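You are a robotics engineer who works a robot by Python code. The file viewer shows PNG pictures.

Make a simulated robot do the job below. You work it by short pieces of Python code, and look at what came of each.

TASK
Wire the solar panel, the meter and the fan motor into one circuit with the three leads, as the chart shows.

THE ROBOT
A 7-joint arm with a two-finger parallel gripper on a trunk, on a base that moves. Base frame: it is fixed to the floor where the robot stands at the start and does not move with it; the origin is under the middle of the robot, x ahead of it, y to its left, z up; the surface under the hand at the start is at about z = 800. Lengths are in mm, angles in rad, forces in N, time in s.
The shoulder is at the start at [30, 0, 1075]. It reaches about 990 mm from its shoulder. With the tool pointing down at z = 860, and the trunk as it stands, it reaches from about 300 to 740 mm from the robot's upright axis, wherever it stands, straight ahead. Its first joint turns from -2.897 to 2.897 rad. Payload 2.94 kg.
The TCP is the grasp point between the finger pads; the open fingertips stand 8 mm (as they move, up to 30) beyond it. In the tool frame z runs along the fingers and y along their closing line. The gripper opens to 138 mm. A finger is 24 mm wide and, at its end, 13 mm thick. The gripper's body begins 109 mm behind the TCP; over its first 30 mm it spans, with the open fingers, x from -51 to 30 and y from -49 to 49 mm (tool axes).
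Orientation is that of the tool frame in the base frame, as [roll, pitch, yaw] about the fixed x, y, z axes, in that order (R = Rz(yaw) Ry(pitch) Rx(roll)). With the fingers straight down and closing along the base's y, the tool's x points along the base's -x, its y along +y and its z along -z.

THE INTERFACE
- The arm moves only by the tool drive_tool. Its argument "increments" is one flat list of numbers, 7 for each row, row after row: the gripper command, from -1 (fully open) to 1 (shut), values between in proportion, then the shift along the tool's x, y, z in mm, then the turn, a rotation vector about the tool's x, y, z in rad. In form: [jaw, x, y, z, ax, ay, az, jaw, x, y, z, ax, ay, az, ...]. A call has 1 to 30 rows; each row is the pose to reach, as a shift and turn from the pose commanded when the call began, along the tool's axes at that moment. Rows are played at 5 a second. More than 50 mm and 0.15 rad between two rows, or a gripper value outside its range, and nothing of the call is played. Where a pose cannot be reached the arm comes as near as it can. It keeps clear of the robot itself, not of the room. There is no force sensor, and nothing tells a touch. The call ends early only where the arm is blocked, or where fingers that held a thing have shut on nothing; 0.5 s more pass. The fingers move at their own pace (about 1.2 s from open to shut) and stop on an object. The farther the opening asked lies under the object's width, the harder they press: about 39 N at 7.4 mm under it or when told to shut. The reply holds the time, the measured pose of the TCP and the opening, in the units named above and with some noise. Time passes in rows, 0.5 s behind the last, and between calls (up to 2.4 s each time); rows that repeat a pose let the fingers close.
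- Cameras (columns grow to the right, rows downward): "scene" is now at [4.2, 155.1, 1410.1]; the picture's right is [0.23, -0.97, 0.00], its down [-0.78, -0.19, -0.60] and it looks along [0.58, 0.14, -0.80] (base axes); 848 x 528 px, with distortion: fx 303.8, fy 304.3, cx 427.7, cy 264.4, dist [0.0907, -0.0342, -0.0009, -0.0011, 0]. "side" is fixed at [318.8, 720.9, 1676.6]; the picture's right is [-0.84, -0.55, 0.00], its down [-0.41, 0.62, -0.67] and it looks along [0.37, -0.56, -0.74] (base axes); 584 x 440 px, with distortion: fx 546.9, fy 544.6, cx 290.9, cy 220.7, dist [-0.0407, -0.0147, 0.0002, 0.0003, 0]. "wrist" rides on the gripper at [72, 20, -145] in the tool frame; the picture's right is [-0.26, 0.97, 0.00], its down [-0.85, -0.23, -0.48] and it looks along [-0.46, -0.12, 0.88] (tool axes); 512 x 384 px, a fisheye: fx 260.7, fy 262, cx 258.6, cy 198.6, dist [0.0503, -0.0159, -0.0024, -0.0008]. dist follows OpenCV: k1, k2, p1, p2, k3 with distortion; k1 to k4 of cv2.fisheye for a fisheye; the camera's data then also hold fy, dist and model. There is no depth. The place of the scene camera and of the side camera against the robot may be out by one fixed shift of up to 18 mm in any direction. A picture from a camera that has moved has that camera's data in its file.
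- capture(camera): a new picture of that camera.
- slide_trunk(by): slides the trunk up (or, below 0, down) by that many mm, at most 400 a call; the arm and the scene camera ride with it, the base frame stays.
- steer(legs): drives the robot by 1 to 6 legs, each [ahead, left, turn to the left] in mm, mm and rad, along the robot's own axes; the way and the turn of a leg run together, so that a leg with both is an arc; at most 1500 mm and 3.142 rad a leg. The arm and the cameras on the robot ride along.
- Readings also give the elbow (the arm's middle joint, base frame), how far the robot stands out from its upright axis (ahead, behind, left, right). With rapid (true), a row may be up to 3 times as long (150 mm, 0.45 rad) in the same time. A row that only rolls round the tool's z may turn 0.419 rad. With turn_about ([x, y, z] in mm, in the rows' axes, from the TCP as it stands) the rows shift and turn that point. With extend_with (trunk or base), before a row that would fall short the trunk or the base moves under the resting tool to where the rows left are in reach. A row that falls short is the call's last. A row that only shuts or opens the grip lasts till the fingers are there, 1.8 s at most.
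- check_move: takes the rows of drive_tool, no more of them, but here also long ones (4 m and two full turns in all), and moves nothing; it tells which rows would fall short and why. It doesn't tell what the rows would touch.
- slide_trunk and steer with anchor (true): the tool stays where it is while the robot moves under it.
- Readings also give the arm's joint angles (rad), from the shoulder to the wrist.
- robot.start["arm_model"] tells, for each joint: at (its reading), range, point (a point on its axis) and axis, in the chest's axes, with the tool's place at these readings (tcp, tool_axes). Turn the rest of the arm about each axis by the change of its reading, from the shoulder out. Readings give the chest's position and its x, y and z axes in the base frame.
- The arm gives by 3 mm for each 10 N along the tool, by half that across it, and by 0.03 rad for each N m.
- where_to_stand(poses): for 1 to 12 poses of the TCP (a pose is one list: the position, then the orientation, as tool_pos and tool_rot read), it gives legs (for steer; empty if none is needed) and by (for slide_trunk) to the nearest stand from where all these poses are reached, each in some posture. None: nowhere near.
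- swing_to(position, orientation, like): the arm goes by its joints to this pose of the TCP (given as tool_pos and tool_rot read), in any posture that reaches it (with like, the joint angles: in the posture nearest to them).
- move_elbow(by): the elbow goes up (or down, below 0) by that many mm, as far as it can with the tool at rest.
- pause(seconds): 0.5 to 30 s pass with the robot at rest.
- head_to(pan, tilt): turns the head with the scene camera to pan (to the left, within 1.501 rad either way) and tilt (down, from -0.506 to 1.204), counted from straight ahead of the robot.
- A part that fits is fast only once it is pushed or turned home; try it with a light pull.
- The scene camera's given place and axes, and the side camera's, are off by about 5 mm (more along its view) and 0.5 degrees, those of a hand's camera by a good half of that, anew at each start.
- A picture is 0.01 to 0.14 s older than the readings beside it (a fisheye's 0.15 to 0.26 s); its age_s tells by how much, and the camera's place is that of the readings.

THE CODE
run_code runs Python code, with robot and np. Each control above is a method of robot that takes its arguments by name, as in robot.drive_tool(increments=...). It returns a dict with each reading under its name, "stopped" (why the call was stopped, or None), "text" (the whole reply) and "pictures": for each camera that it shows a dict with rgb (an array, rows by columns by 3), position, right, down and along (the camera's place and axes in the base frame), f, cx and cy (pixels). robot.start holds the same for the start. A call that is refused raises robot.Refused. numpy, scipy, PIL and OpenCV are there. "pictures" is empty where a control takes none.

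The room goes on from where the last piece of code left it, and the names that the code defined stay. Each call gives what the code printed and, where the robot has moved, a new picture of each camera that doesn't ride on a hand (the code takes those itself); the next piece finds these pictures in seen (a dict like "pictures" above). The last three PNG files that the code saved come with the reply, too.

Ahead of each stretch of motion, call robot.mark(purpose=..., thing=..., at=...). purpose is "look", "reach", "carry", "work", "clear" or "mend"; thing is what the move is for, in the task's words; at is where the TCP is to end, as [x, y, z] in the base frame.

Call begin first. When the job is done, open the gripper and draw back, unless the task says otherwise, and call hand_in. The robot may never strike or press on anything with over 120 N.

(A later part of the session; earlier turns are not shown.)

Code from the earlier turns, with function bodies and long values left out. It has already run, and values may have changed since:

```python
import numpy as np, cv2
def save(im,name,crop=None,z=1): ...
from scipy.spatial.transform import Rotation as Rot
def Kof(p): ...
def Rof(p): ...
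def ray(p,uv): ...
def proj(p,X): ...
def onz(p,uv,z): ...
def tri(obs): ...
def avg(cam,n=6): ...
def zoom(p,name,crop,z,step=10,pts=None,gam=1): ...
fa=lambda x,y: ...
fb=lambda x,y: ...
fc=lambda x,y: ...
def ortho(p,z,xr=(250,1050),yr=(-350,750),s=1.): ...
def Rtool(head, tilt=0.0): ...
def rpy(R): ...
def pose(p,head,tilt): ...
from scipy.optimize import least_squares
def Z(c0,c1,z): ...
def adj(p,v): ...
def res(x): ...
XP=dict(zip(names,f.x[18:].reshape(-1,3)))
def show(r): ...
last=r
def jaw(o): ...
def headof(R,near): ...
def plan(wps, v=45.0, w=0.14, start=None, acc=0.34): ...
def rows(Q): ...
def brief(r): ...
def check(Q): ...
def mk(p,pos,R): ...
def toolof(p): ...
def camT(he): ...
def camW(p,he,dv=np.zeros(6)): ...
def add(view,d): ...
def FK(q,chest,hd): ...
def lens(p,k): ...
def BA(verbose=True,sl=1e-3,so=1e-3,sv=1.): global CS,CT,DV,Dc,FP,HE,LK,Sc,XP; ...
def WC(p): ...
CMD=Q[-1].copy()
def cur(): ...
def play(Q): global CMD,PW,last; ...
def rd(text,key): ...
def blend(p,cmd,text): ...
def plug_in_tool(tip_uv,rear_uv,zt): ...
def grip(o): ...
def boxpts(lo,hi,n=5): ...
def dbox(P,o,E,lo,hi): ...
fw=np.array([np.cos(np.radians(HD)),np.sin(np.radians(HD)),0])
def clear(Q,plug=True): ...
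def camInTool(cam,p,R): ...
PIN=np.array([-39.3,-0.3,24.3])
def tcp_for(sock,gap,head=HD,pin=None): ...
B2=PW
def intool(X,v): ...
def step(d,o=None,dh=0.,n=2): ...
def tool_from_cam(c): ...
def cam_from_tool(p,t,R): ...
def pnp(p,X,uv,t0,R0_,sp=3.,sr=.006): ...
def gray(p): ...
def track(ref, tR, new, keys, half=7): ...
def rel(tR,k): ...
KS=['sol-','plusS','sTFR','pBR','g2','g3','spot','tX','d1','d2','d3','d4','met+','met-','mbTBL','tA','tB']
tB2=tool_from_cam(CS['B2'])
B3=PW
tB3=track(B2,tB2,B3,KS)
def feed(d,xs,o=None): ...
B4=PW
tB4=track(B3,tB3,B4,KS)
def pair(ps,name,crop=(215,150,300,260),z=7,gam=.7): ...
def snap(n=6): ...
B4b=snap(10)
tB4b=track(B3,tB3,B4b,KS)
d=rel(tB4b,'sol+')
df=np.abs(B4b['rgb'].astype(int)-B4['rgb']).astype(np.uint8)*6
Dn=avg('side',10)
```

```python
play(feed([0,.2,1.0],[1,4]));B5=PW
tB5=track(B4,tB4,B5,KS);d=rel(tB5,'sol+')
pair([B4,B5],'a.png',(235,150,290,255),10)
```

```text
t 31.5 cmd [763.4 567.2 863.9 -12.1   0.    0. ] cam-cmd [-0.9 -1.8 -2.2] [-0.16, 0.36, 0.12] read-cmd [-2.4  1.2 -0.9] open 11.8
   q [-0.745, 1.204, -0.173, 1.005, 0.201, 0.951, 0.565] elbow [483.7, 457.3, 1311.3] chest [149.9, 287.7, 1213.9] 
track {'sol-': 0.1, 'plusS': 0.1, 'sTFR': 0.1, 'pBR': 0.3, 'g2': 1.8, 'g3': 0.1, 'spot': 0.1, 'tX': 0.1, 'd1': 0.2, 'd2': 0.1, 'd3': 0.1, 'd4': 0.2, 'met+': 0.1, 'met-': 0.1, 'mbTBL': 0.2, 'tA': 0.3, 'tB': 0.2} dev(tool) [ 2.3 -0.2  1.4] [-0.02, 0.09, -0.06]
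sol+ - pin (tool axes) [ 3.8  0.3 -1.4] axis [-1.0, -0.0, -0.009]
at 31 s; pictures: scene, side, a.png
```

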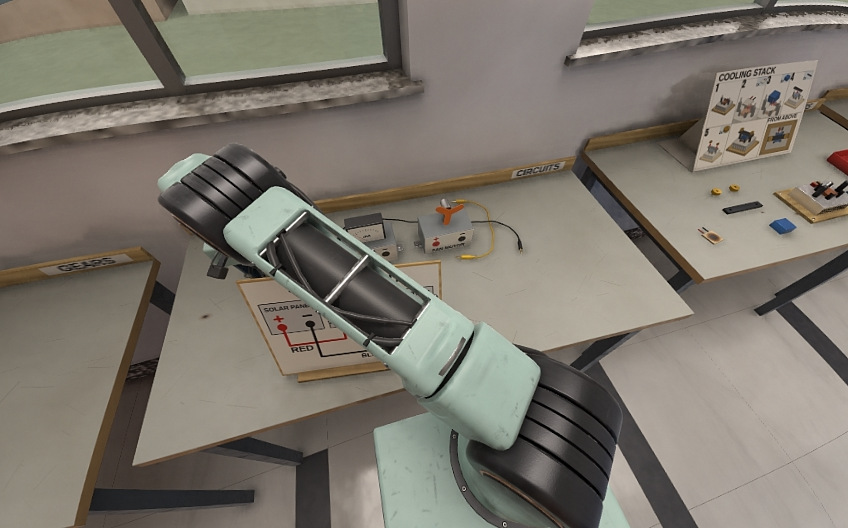

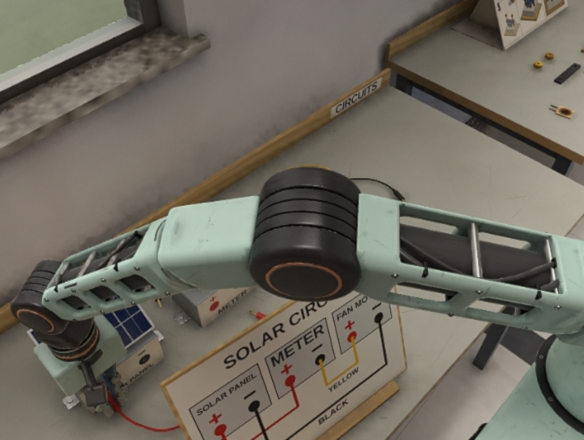

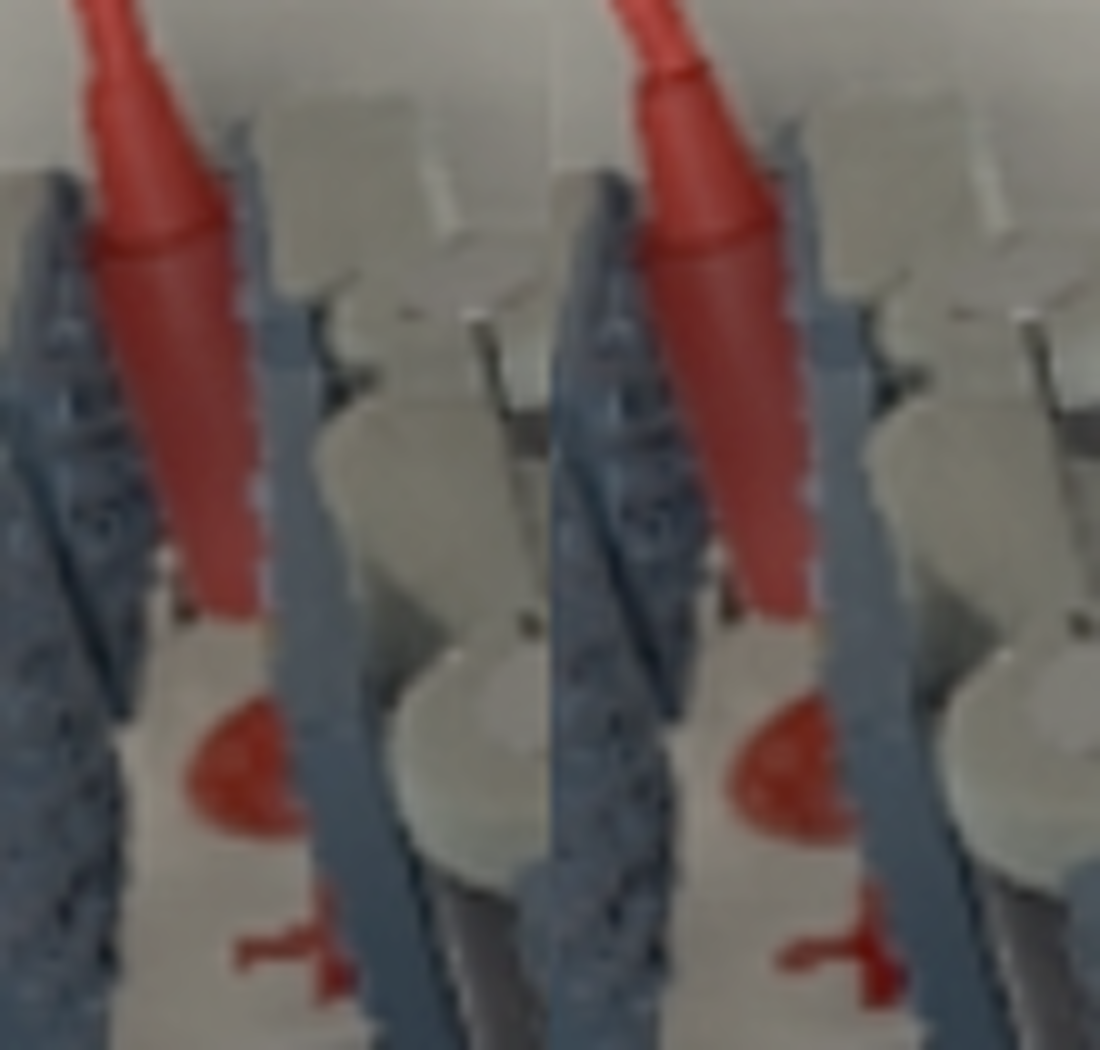

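```python
B5b=snap();print(B5b['age_s'],toolof(B5b)[0]-CMD[:3])
tB5b=track(B5,tB5,B5b,KS);d=rel(tB5b,'sol+')
pair([B5,B5b],'a.png',(235,150,290,255),10)
Dm=avg('side',10);pair([Dn,Dm],'b.png',(80,365,140,430),12,1)
```

```text
0.224 [-0.9 -1.8 -2.2]
track {'sol-': 0.0, 'plusS': 0.0, 'sTFR': 0.0, 'pBR': 0.0, 'g2': 0.0, 'g3': 0.0, 'spot': 0.0, 'tX': 0.0, 'd1': 0.1, 'd2': 0.0, 'd3': 0.1, 'd4': 0.0, 'met+': 0.0, 'met-': 0.0, 'mbTBL': 0.0, 'tA': 0.0, 'tB': 0.0} dev(tool) [-0. -0. -0.] [0.0, 0.02, 0.0]
sol+ - pin (tool axes) [ 3.8  0.3 -1.4] axis [-1.0, -0.0, -0.009]
at 31 s; pictures: a.png, b.png
```

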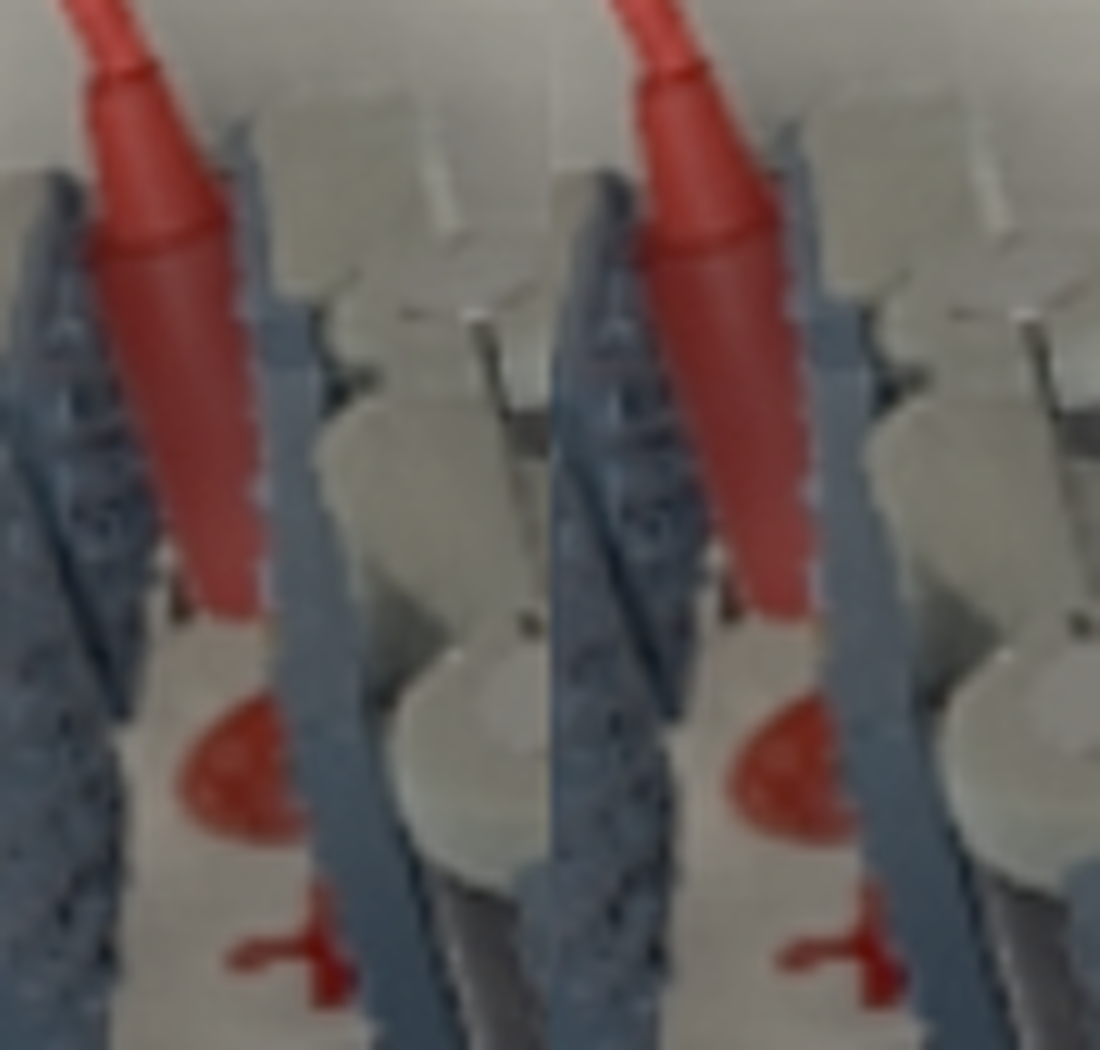

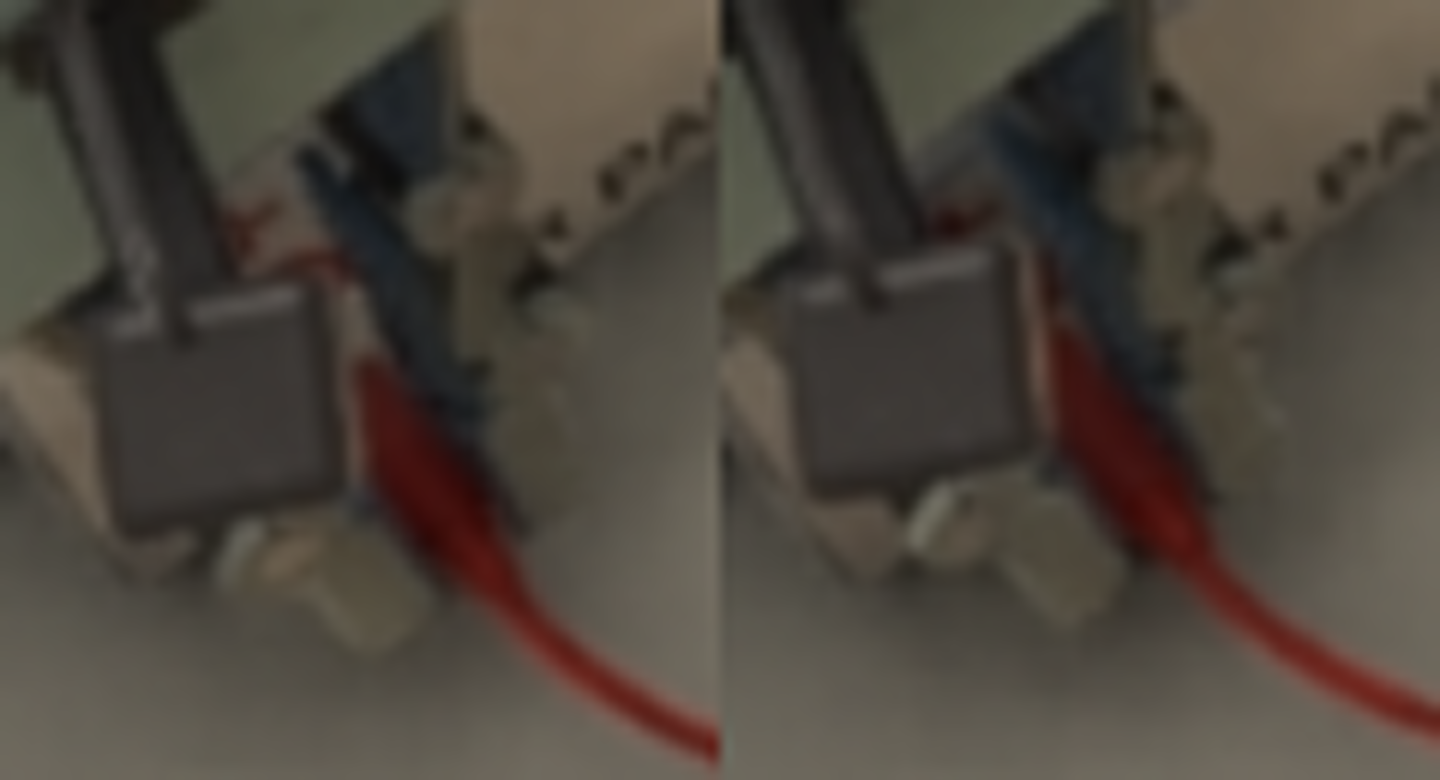

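```python
def track(ref,tR,new,keys,half=7,off=(0,0,0)):
    t,R=tR;c0=cam_from_tool(ref,t,R)
    Ra,Rb=Rtool(ref['cmd'][3],ref['cmd'][5]),Rtool(new['cmd'][3],new['cmd'][5])
    t1=t+R@Ra.T@(new['cmd'][:3]-ref['cmd'][:3]);R1=R@Ra.T@Rb
    g0,g1=gray(ref),gray(new);t2,R2=t1+R1@np.array(off,float),R1
    for it in range(2):
        c1=cam_from_tool(new,t2,R2);X=[];UV=[];ks=[];m_=10 if it==0 else 3
        for k in keys:
            u0=proj(c0,XP[k]);u1=proj(c1,XP[k])
            if min(*u0,*u1)<half or max(u0[0],u1[0])>511-half: continue
            T=cv2.resize(cv2.getRectSubPix(g0,(2*half+1,)*2,tuple(map(float,u0))),None,fx=8,fy=8,interpolation=cv2.INTER_CUBIC)
            I=cv2.resize(cv2.getRectSubPix(g1,(2*half+1+2*m_,)*2,tuple(map(float,u1))),None,fx=8,fy=8,interpolation=cv2.INTER_CUBIC)
            m=cv2.matchTemplate(I,T,cv2.TM_CCOEFF_NORMED);_,sc,_,loc=cv2.minMaxLoc(m)
            if sc>.88: X.append(XP[k]);UV.append(u1+(np.array(loc)-8*m_)/8);ks.append(k)
        t2,R2,e=pnp(new,X,UV,t2,R2)
    print('track',dict(zip(ks,e.round(1).tolist())),'dev(tool)',R2.T@(t2-t1),np.degrees(Rot.from_matrix(R1.T@R2).as_rotvec()).round(2).tolist(),'vis-cmd',t2-new['cmd'][:3])
    return t2,R2
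play(feed([0,0,0.2],[3.5,7,9.5,10]));B6=PW
tB6=track(B5,tB5,B6,KS,off=(-4,0,0));d=rel(tB6,'sol+')
pair([B5,B6],'a.png',(235,150,290,255),10)
Dm2=avg('side',10);pair([Dm,Dm2],'b.png',(80,365,140,430),12,1)
```

```text
t 32.6 cmd [773.2 565.1 863.7 -12.1   0.    0. ] cam-cmd [-5.3  0.6 -2. ] [0.09, 0.67, -0.02] read-cmd [-3.9  1.4 -1.4] open 11.8
   q [-0.733, 1.232, -0.171, 0.949, 0.202, 0.988, 0.564] elbow [487.1, 453.4, 1302.8] chest [148.8, 289.0, 1215.5] 
track {'sol-': 0.1, 'sTFR': 0.9, 'pBR': 0.3, 'g3': 0.1, 'spot': 0.1, 'tX': 0.1, 'd1': 0.1, 'd2': 0.0, 'd3': 0.4, 'd4': 0.9, 'met+': 0.0, 'met-': 0.1, 'mbTBL': 2.1, 'tA': 0.1, 'tB': 0.2} dev(tool) [-2.2  0.3  0. ] [0.06, 0.18, 0.11] vis-cmd [-6.8  1.9 -2.9]
sol+ - pin (tool axes) [15.9  0.1 -1.7] axis [-1.0, 0.002, -0.012]
at 33 s; pictures: scene, side, a.png, b.png
```

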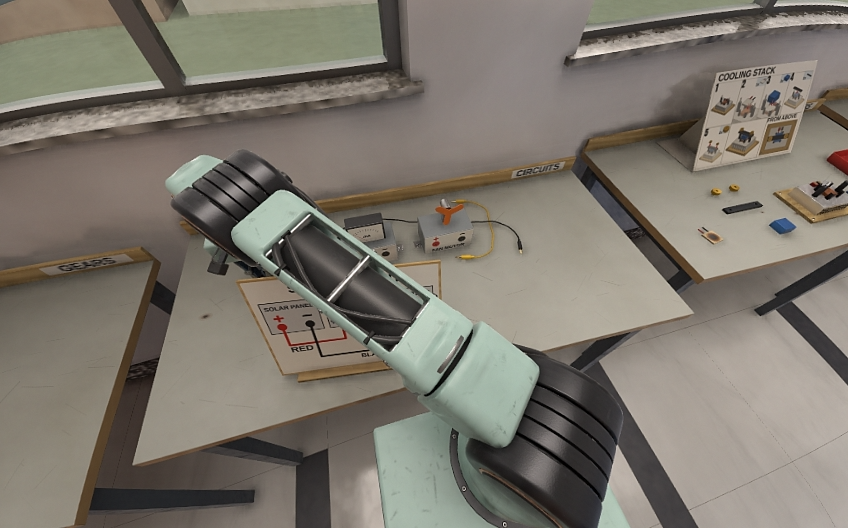

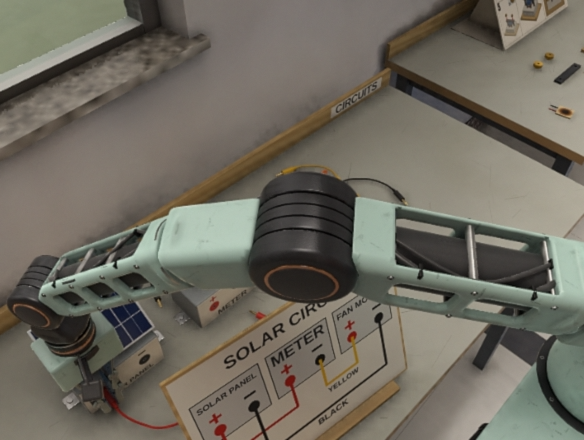

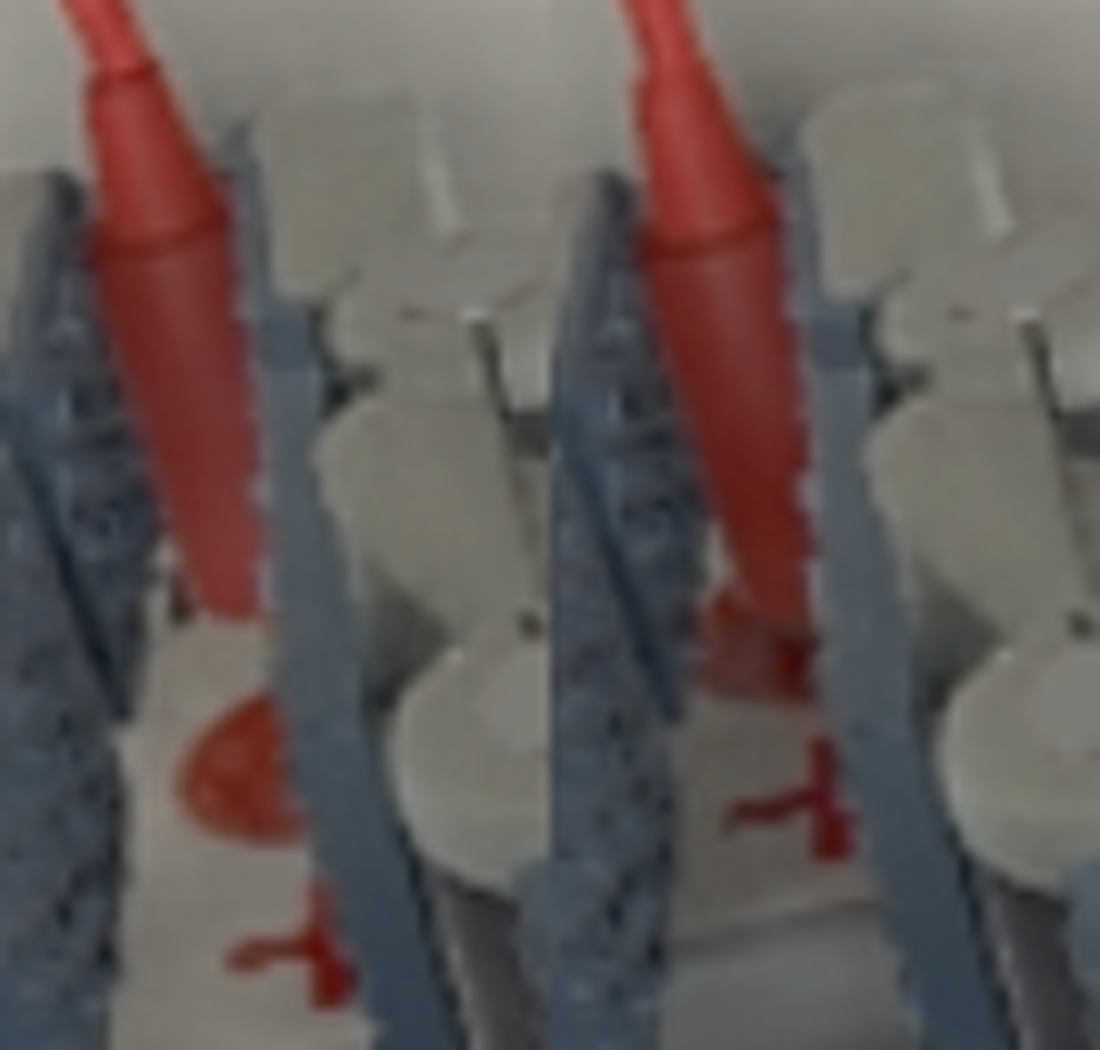

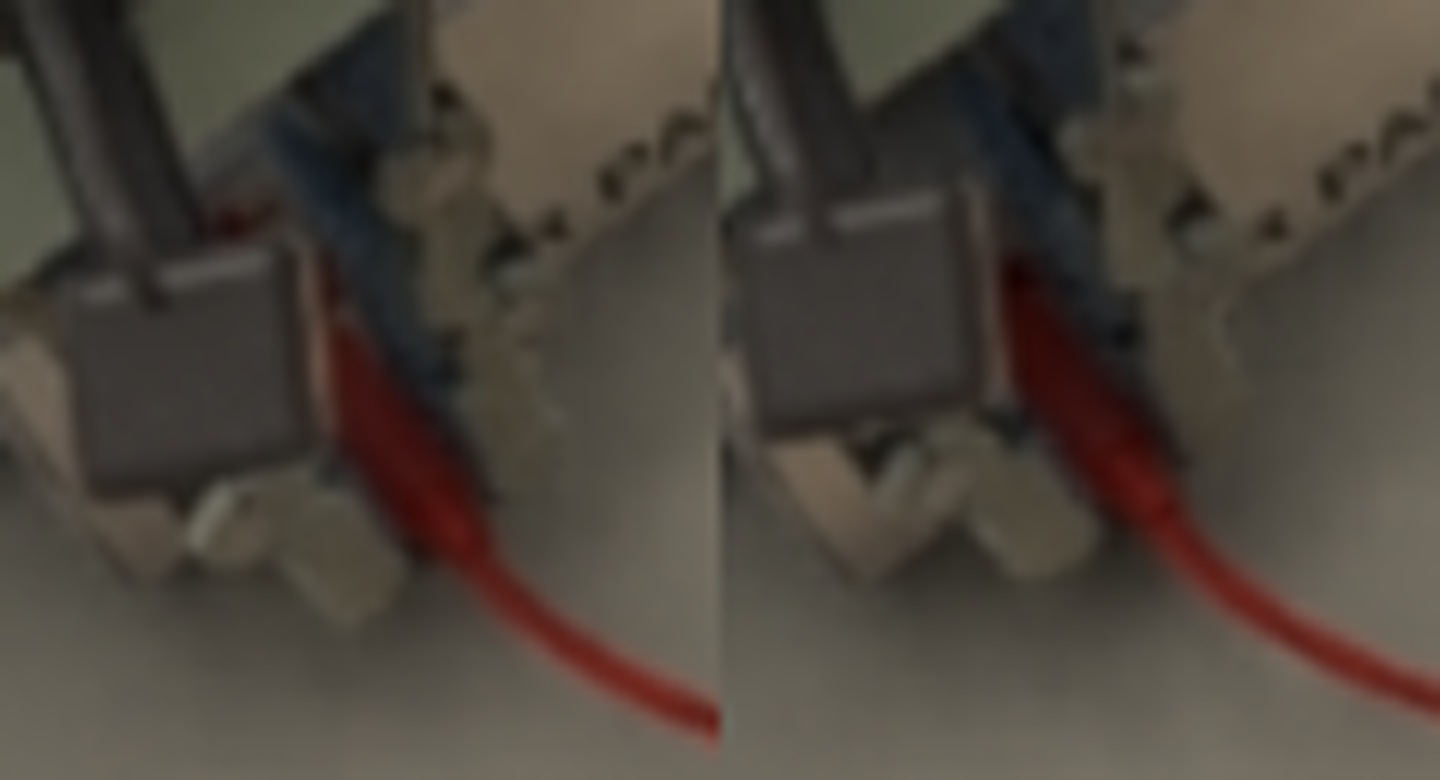

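```python
play(feed([0,0,0.],[2.5,3.5,3.8]));B7=PW
tB7=track(B6,tB6,B7,KS);d=rel(tB7,'sol+')
pair([B6,B7],'a.png',(235,150,290,255),10)
```

```text
t 33.3 cmd [776.9 564.3 863.7 -12.1   0.    0. ] cam-cmd [-6.9  1.  -1.8] [0.11, 0.72, -0.03] read-cmd [-6.1  0.9 -1.3] open 11.8
   q [-0.728, 1.239, -0.171, 0.934, 0.202, 0.995, 0.564] elbow [484.6, 451.9, 1298.3] chest [148.4, 289.1, 1215.5] 
track {'sol-': 0.1, 'sTFR': 0.3, 'pBR': 0.0, 'g3': 0.2, 'spot': 0.1, 'tX': 0.0, 'd1': 0.2, 'd2': 0.0, 'd3': 0.0, 'd4': 0.1, 'met+': 0.2, 'met-': 0.2, 'mbTBL': 0.4, 'tA': 0.1, 'tB': 0.2} dev(tool) [ 0.1 -0.   0.1] [-0.08, 0.01, 0.07] vis-cmd [-7.   1.9 -3.1]
sol+ - pin (tool axes) [19.6  0.1 -1.8] axis [-1.0, 0.003, -0.013]
at 33 s; pictures: scene, side, a.png
```

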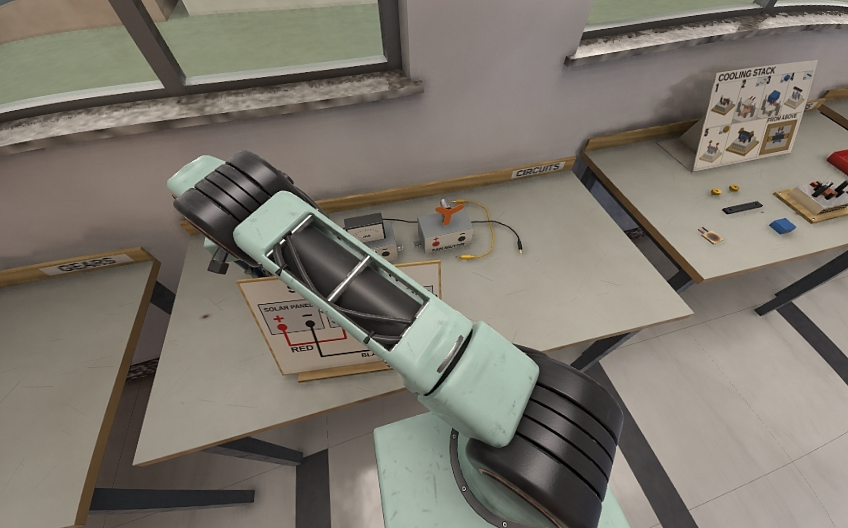

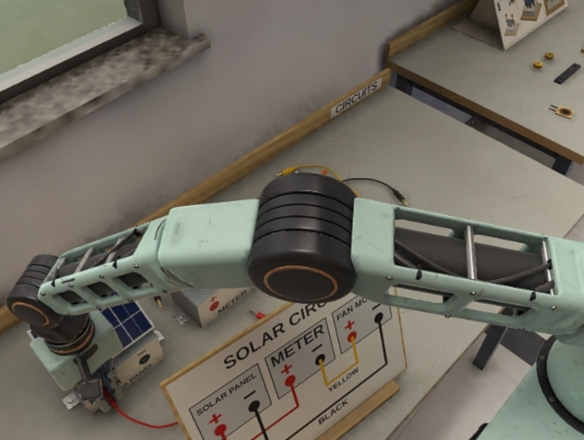

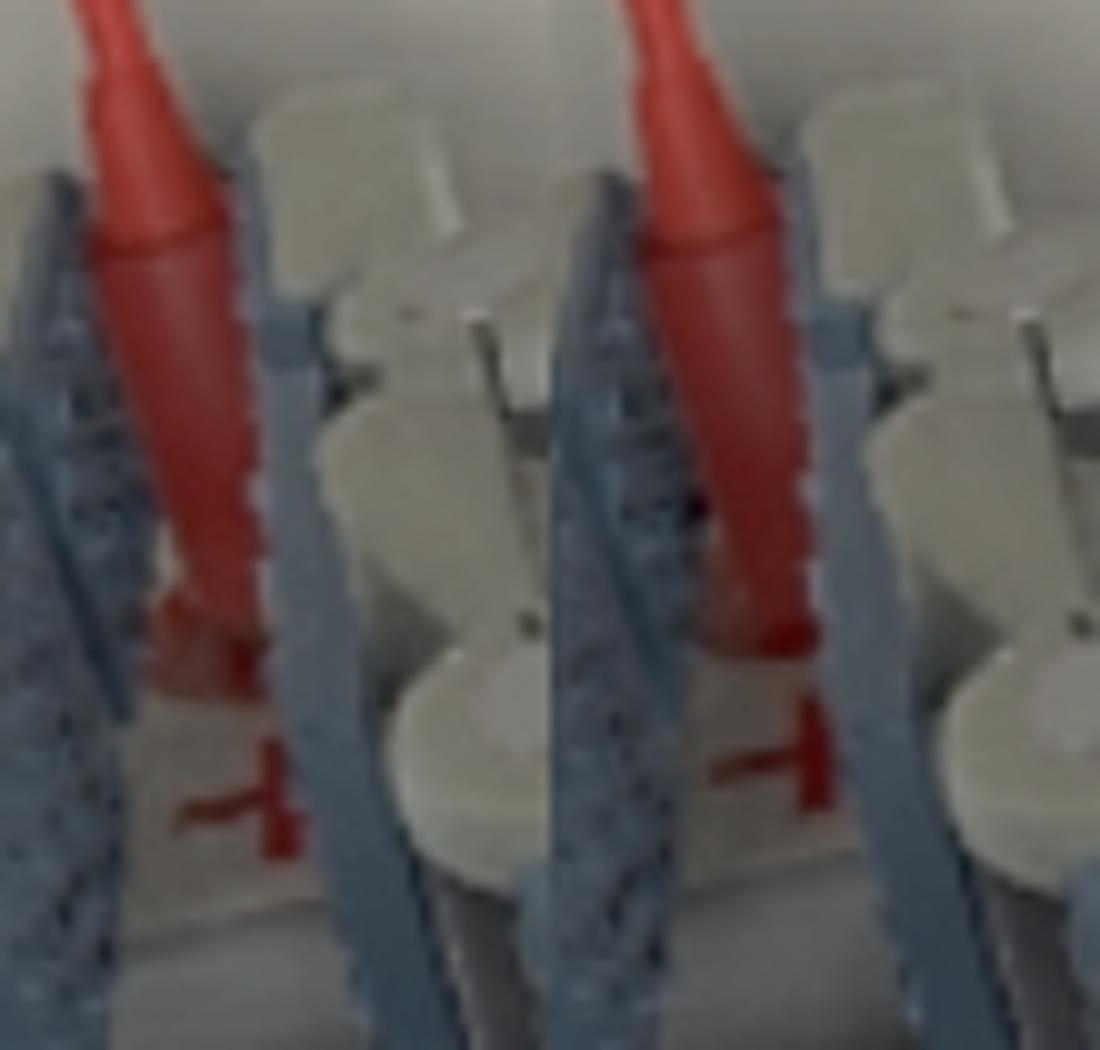

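```python
play(feed([0,0,0.],[2,2.3]));B8=PW
tB8=track(B7,tB7,B8,KS);d8=rel(tB8,'sol+')
if d8[0]-d[0]<1.2:
    play(feed([0,0,0.],[-5,-9.5,-11]));B9=PW
    tB9=track(B8,tB8,B9,KS,off=(-9,0,0));d=rel(tB9,'sol+')
    pair([B7,B8,B9],'a.png',(235,150,290,255),9)
else: pair([B7,B8],'a.png',(235,150,290,255),9)
```

```text
t 33.8 cmd [779.1 563.8 863.7 -12.1   0.    0. ] cam-cmd [-8.7  1.6 -1.3] [0.05, 0.88, 0.07] read-cmd [-8.2  1.4 -1.2] open 11.8
   q [-0.728, 1.244, -0.171, 0.923, 0.201, 1.002, 0.564] elbow [487.0, 452.4, 1297.2] chest [147.4, 289.3, 1215.0] 
track {'sol-': 0.0, 'plusS': 0.0, 'sTFR': 0.1, 'pBR': 0.2, 'g2': 0.0, 'g3': 0.0, 'spot': 0.0, 'tX': 0.0, 'd1': 0.0, 'd2': 0.0, 'd3': 0.2, 'd4': 0.1, 'met+': 0.0, 'met-': 0.0, 'mbTBL': 0.1, 'tA': 0.1, 'tB': 0.0} dev(tool) [ 2.3 -0.   0. ] [-0.03, 0.05, -0.05] vis-cmd [-9.2  2.3 -3.1]
sol+ - pin (tool axes) [19.6  0.1 -1.9] axis [-1.0, 0.002, -0.013]
t 34.6 cmd [768.4 566.2 863.7 -12.1   0.    0. ] cam-cmd [ 0.7 -0.4 -2. ] [0.14, -0.12, 0.07] read-cmd [ 2.  -1.1 -1.7] open 11.8
   q [-0.737, 1.216, -0.173, 0.979, 0.199, 0.956, 0.562] elbow [484.6, 454.2, 1306.0] chest [149.9, 287.0, 1216.2] 
track {'sol-': 0.1, 'plusS': 0.1, 'sTFR': 0.2, 'pBR': 0.1, 'g2': 0.7, 'g3': 0.1, 'spot': 0.1, 'tX': 0.1, 'd1': 0.1, 'd2': 0.1, 'd3': 1.2, 'd4': 0.7, 'met+': 0.1, 'met-': 0.1, 'mbTBL': 0.6, 'tA': 0.2, 'tB': 0.2} dev(tool) [-10.8  -0.1   0.5] [-0.21, -0.66, -0.01] vis-cmd [ 1.4 -0.1 -3.5]
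sol+ - pin (tool axes) [19.7  0.2 -2. ] axis [-1.0, 0.002, -0.002]
at 35 s; pictures: scene, side, a.png
```

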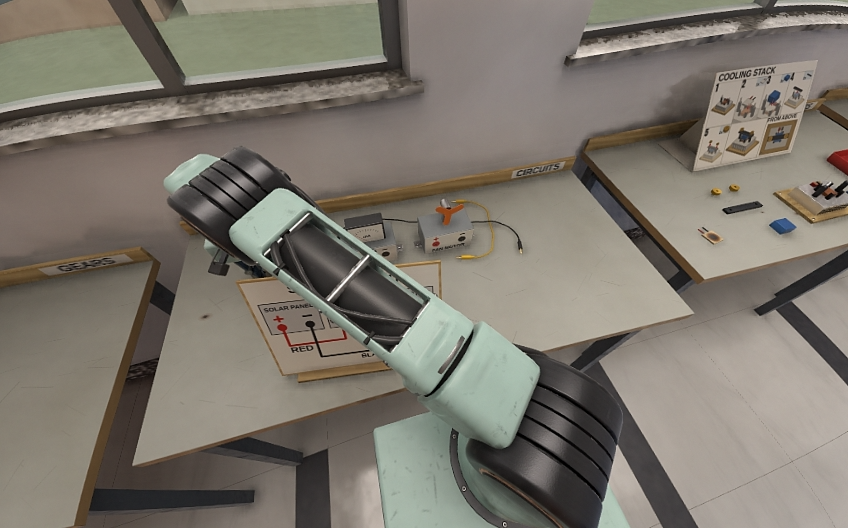

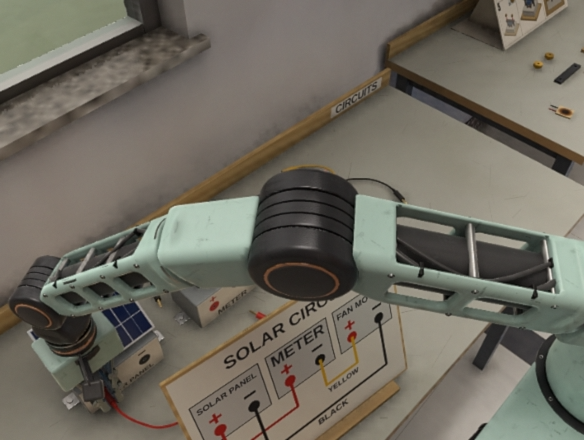

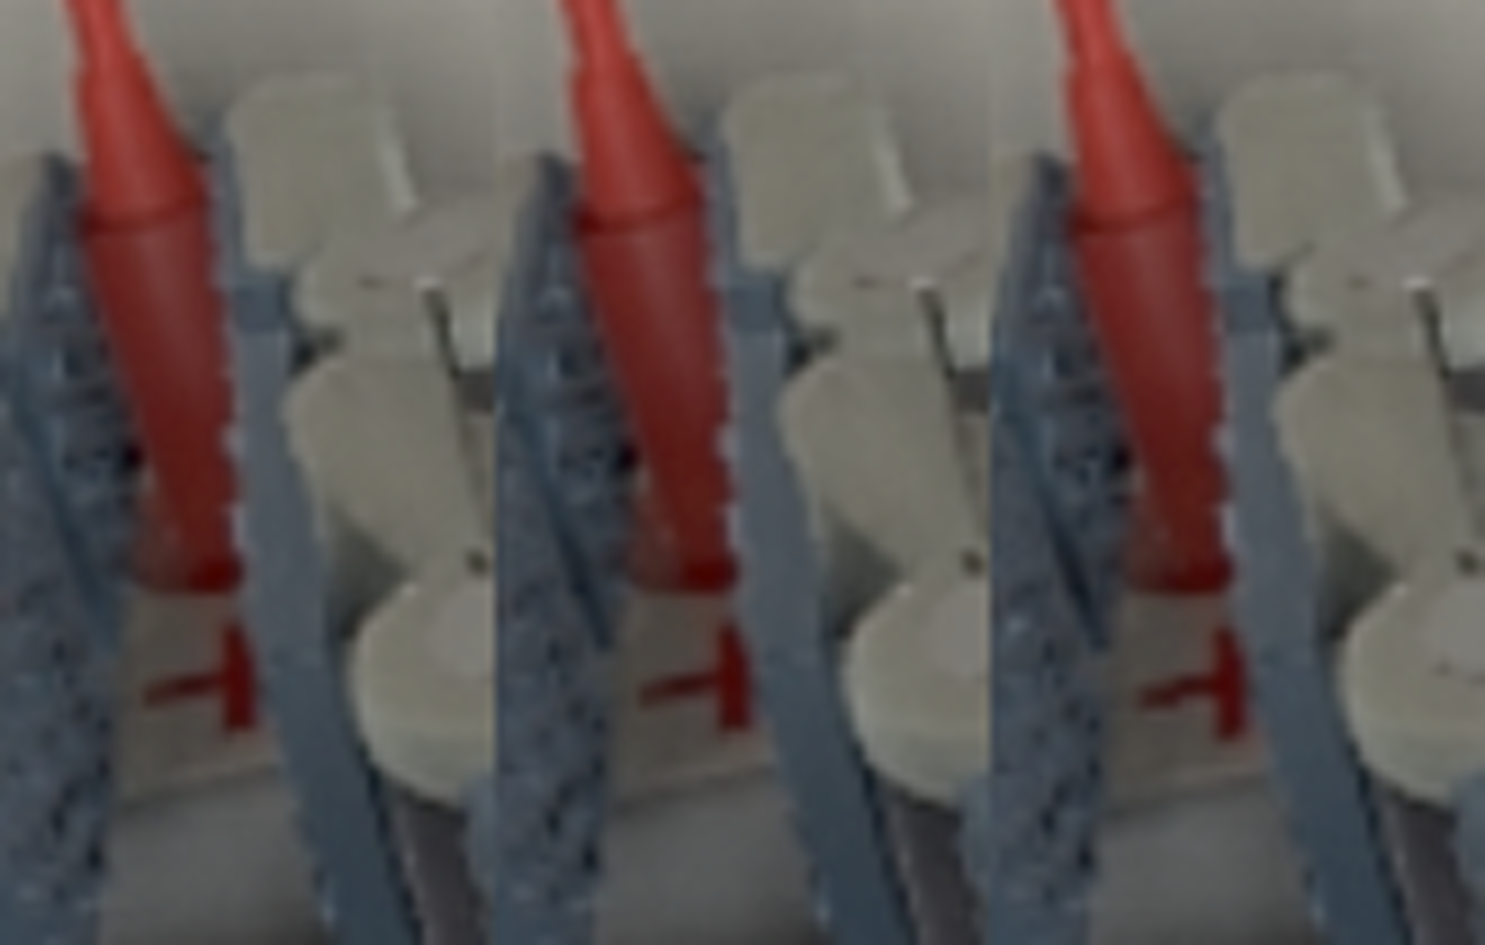

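```python
cB9=cam_from_tool(B9,*tB9)
save(ortho(cB9,803.7,(560,800),(230,470),.25),'a.png')
zoom(B9,'b.png',(0,150,100,260),10)
```

```text
at 35 s; pictures: a.png, b.png
```

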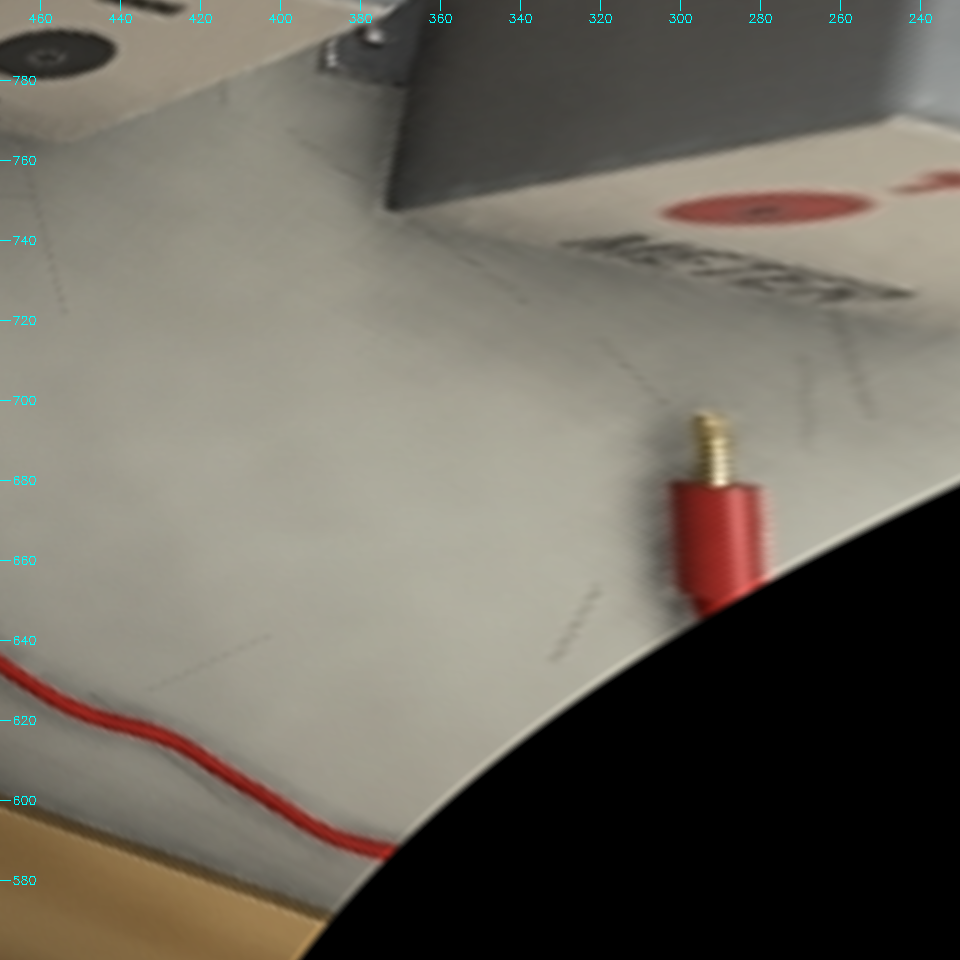

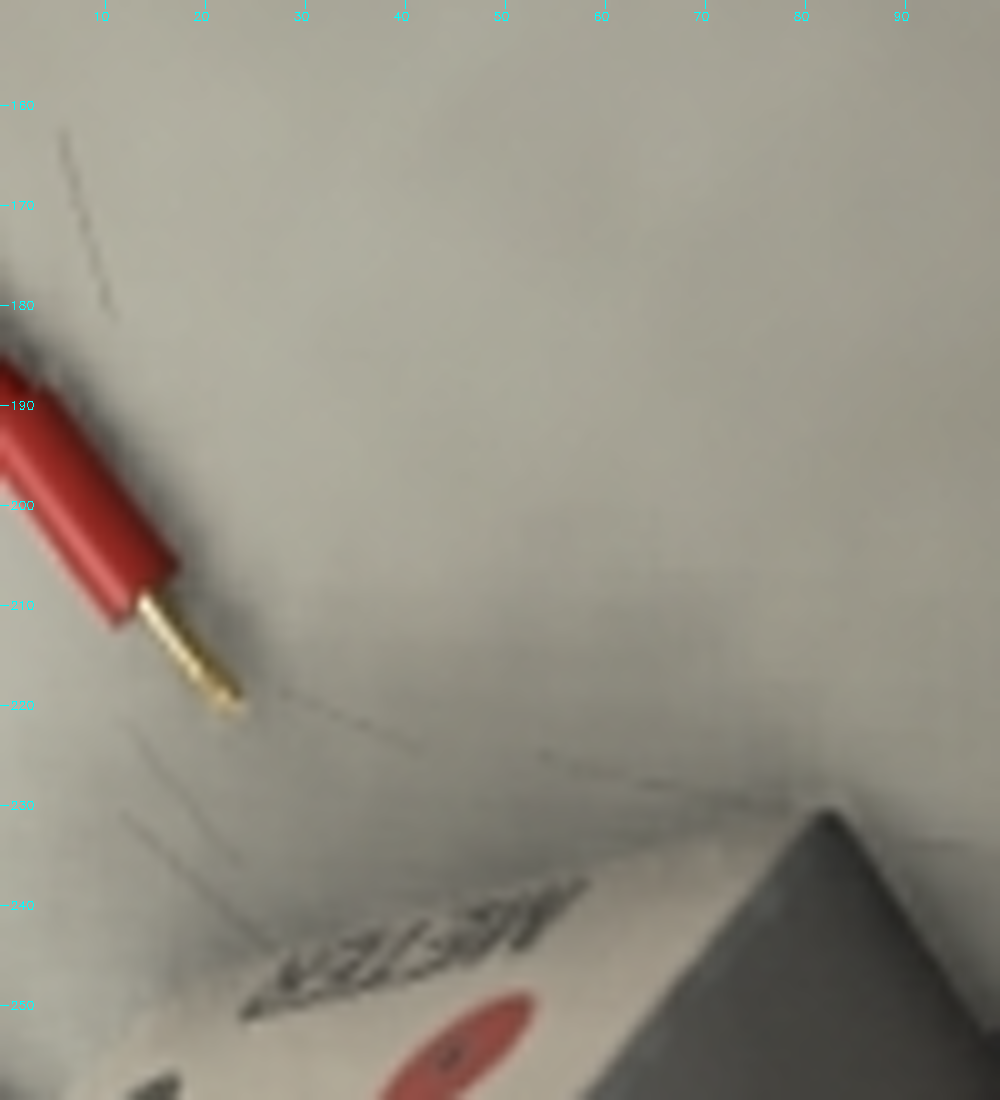

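```python
robot.mark(purpose='clear',thing='red lead',at=[762,566,890])
q=CMD.copy();q[4]=34
Q=plan([(763,565,888,-12,34),(728,450,900,-9,34),(680,330,880,0,34),(660,289.5,850,4,34)],v=38,start=q);clear(Q,False);check(Q)
grip(34)
robot.mark(purpose='reach',thing='red lead',at=[660,290,827])
play(Q);C1=PW;C1['text']=last['text']
zoom(C1,'a.png',(0,0,512,384),3,20,pts=proj(WC(C1),[XP[k] for k in('sol+','sol-','met+','met-','fan+','fan-','d6','d7','d1','d5')]))
zoom(C1,'b.png',(190,110,330,230),10)
zoom(C1,'c.png',(130,230,400,370),6)
```

```text
clear {'chart': 25, 'fan': 106, 'met': 28, 'sol': 11}
11 every row is in reach
t 35.4 cmd [768.4 566.2 863.7 -12.1  34.    0. ] cam-cmd [-1.6 -0.4 -1.6] [0.11, -0.13, 0.04] read-cmd [-1.2  0.4 -0.2] open 33.9
   q [-0.738, 1.211, -0.173, 0.99, 0.199, 0.951, 0.564] elbow [482.2, 455.3, 1311.3] chest [149.9, 288.2, 1214.8] 
t 38.0 cmd [660.  289.5 850.    4.   34.    0. ] cam-cmd [ 0.6 -0.5 -0.9] [0.18, -0.25, 0.01] read-cmd [-0.1  1.3 -1.5] open 34.6
   q [-0.26, 0.869, -0.047, 1.822, 0.093, 0.449, -0.129] elbow [476.4, 293.8, 1419.7] chest [150.1, 288.2, 1214.8]
at 38 s; pictures: scene, side, a.png, b.png, c.png
```

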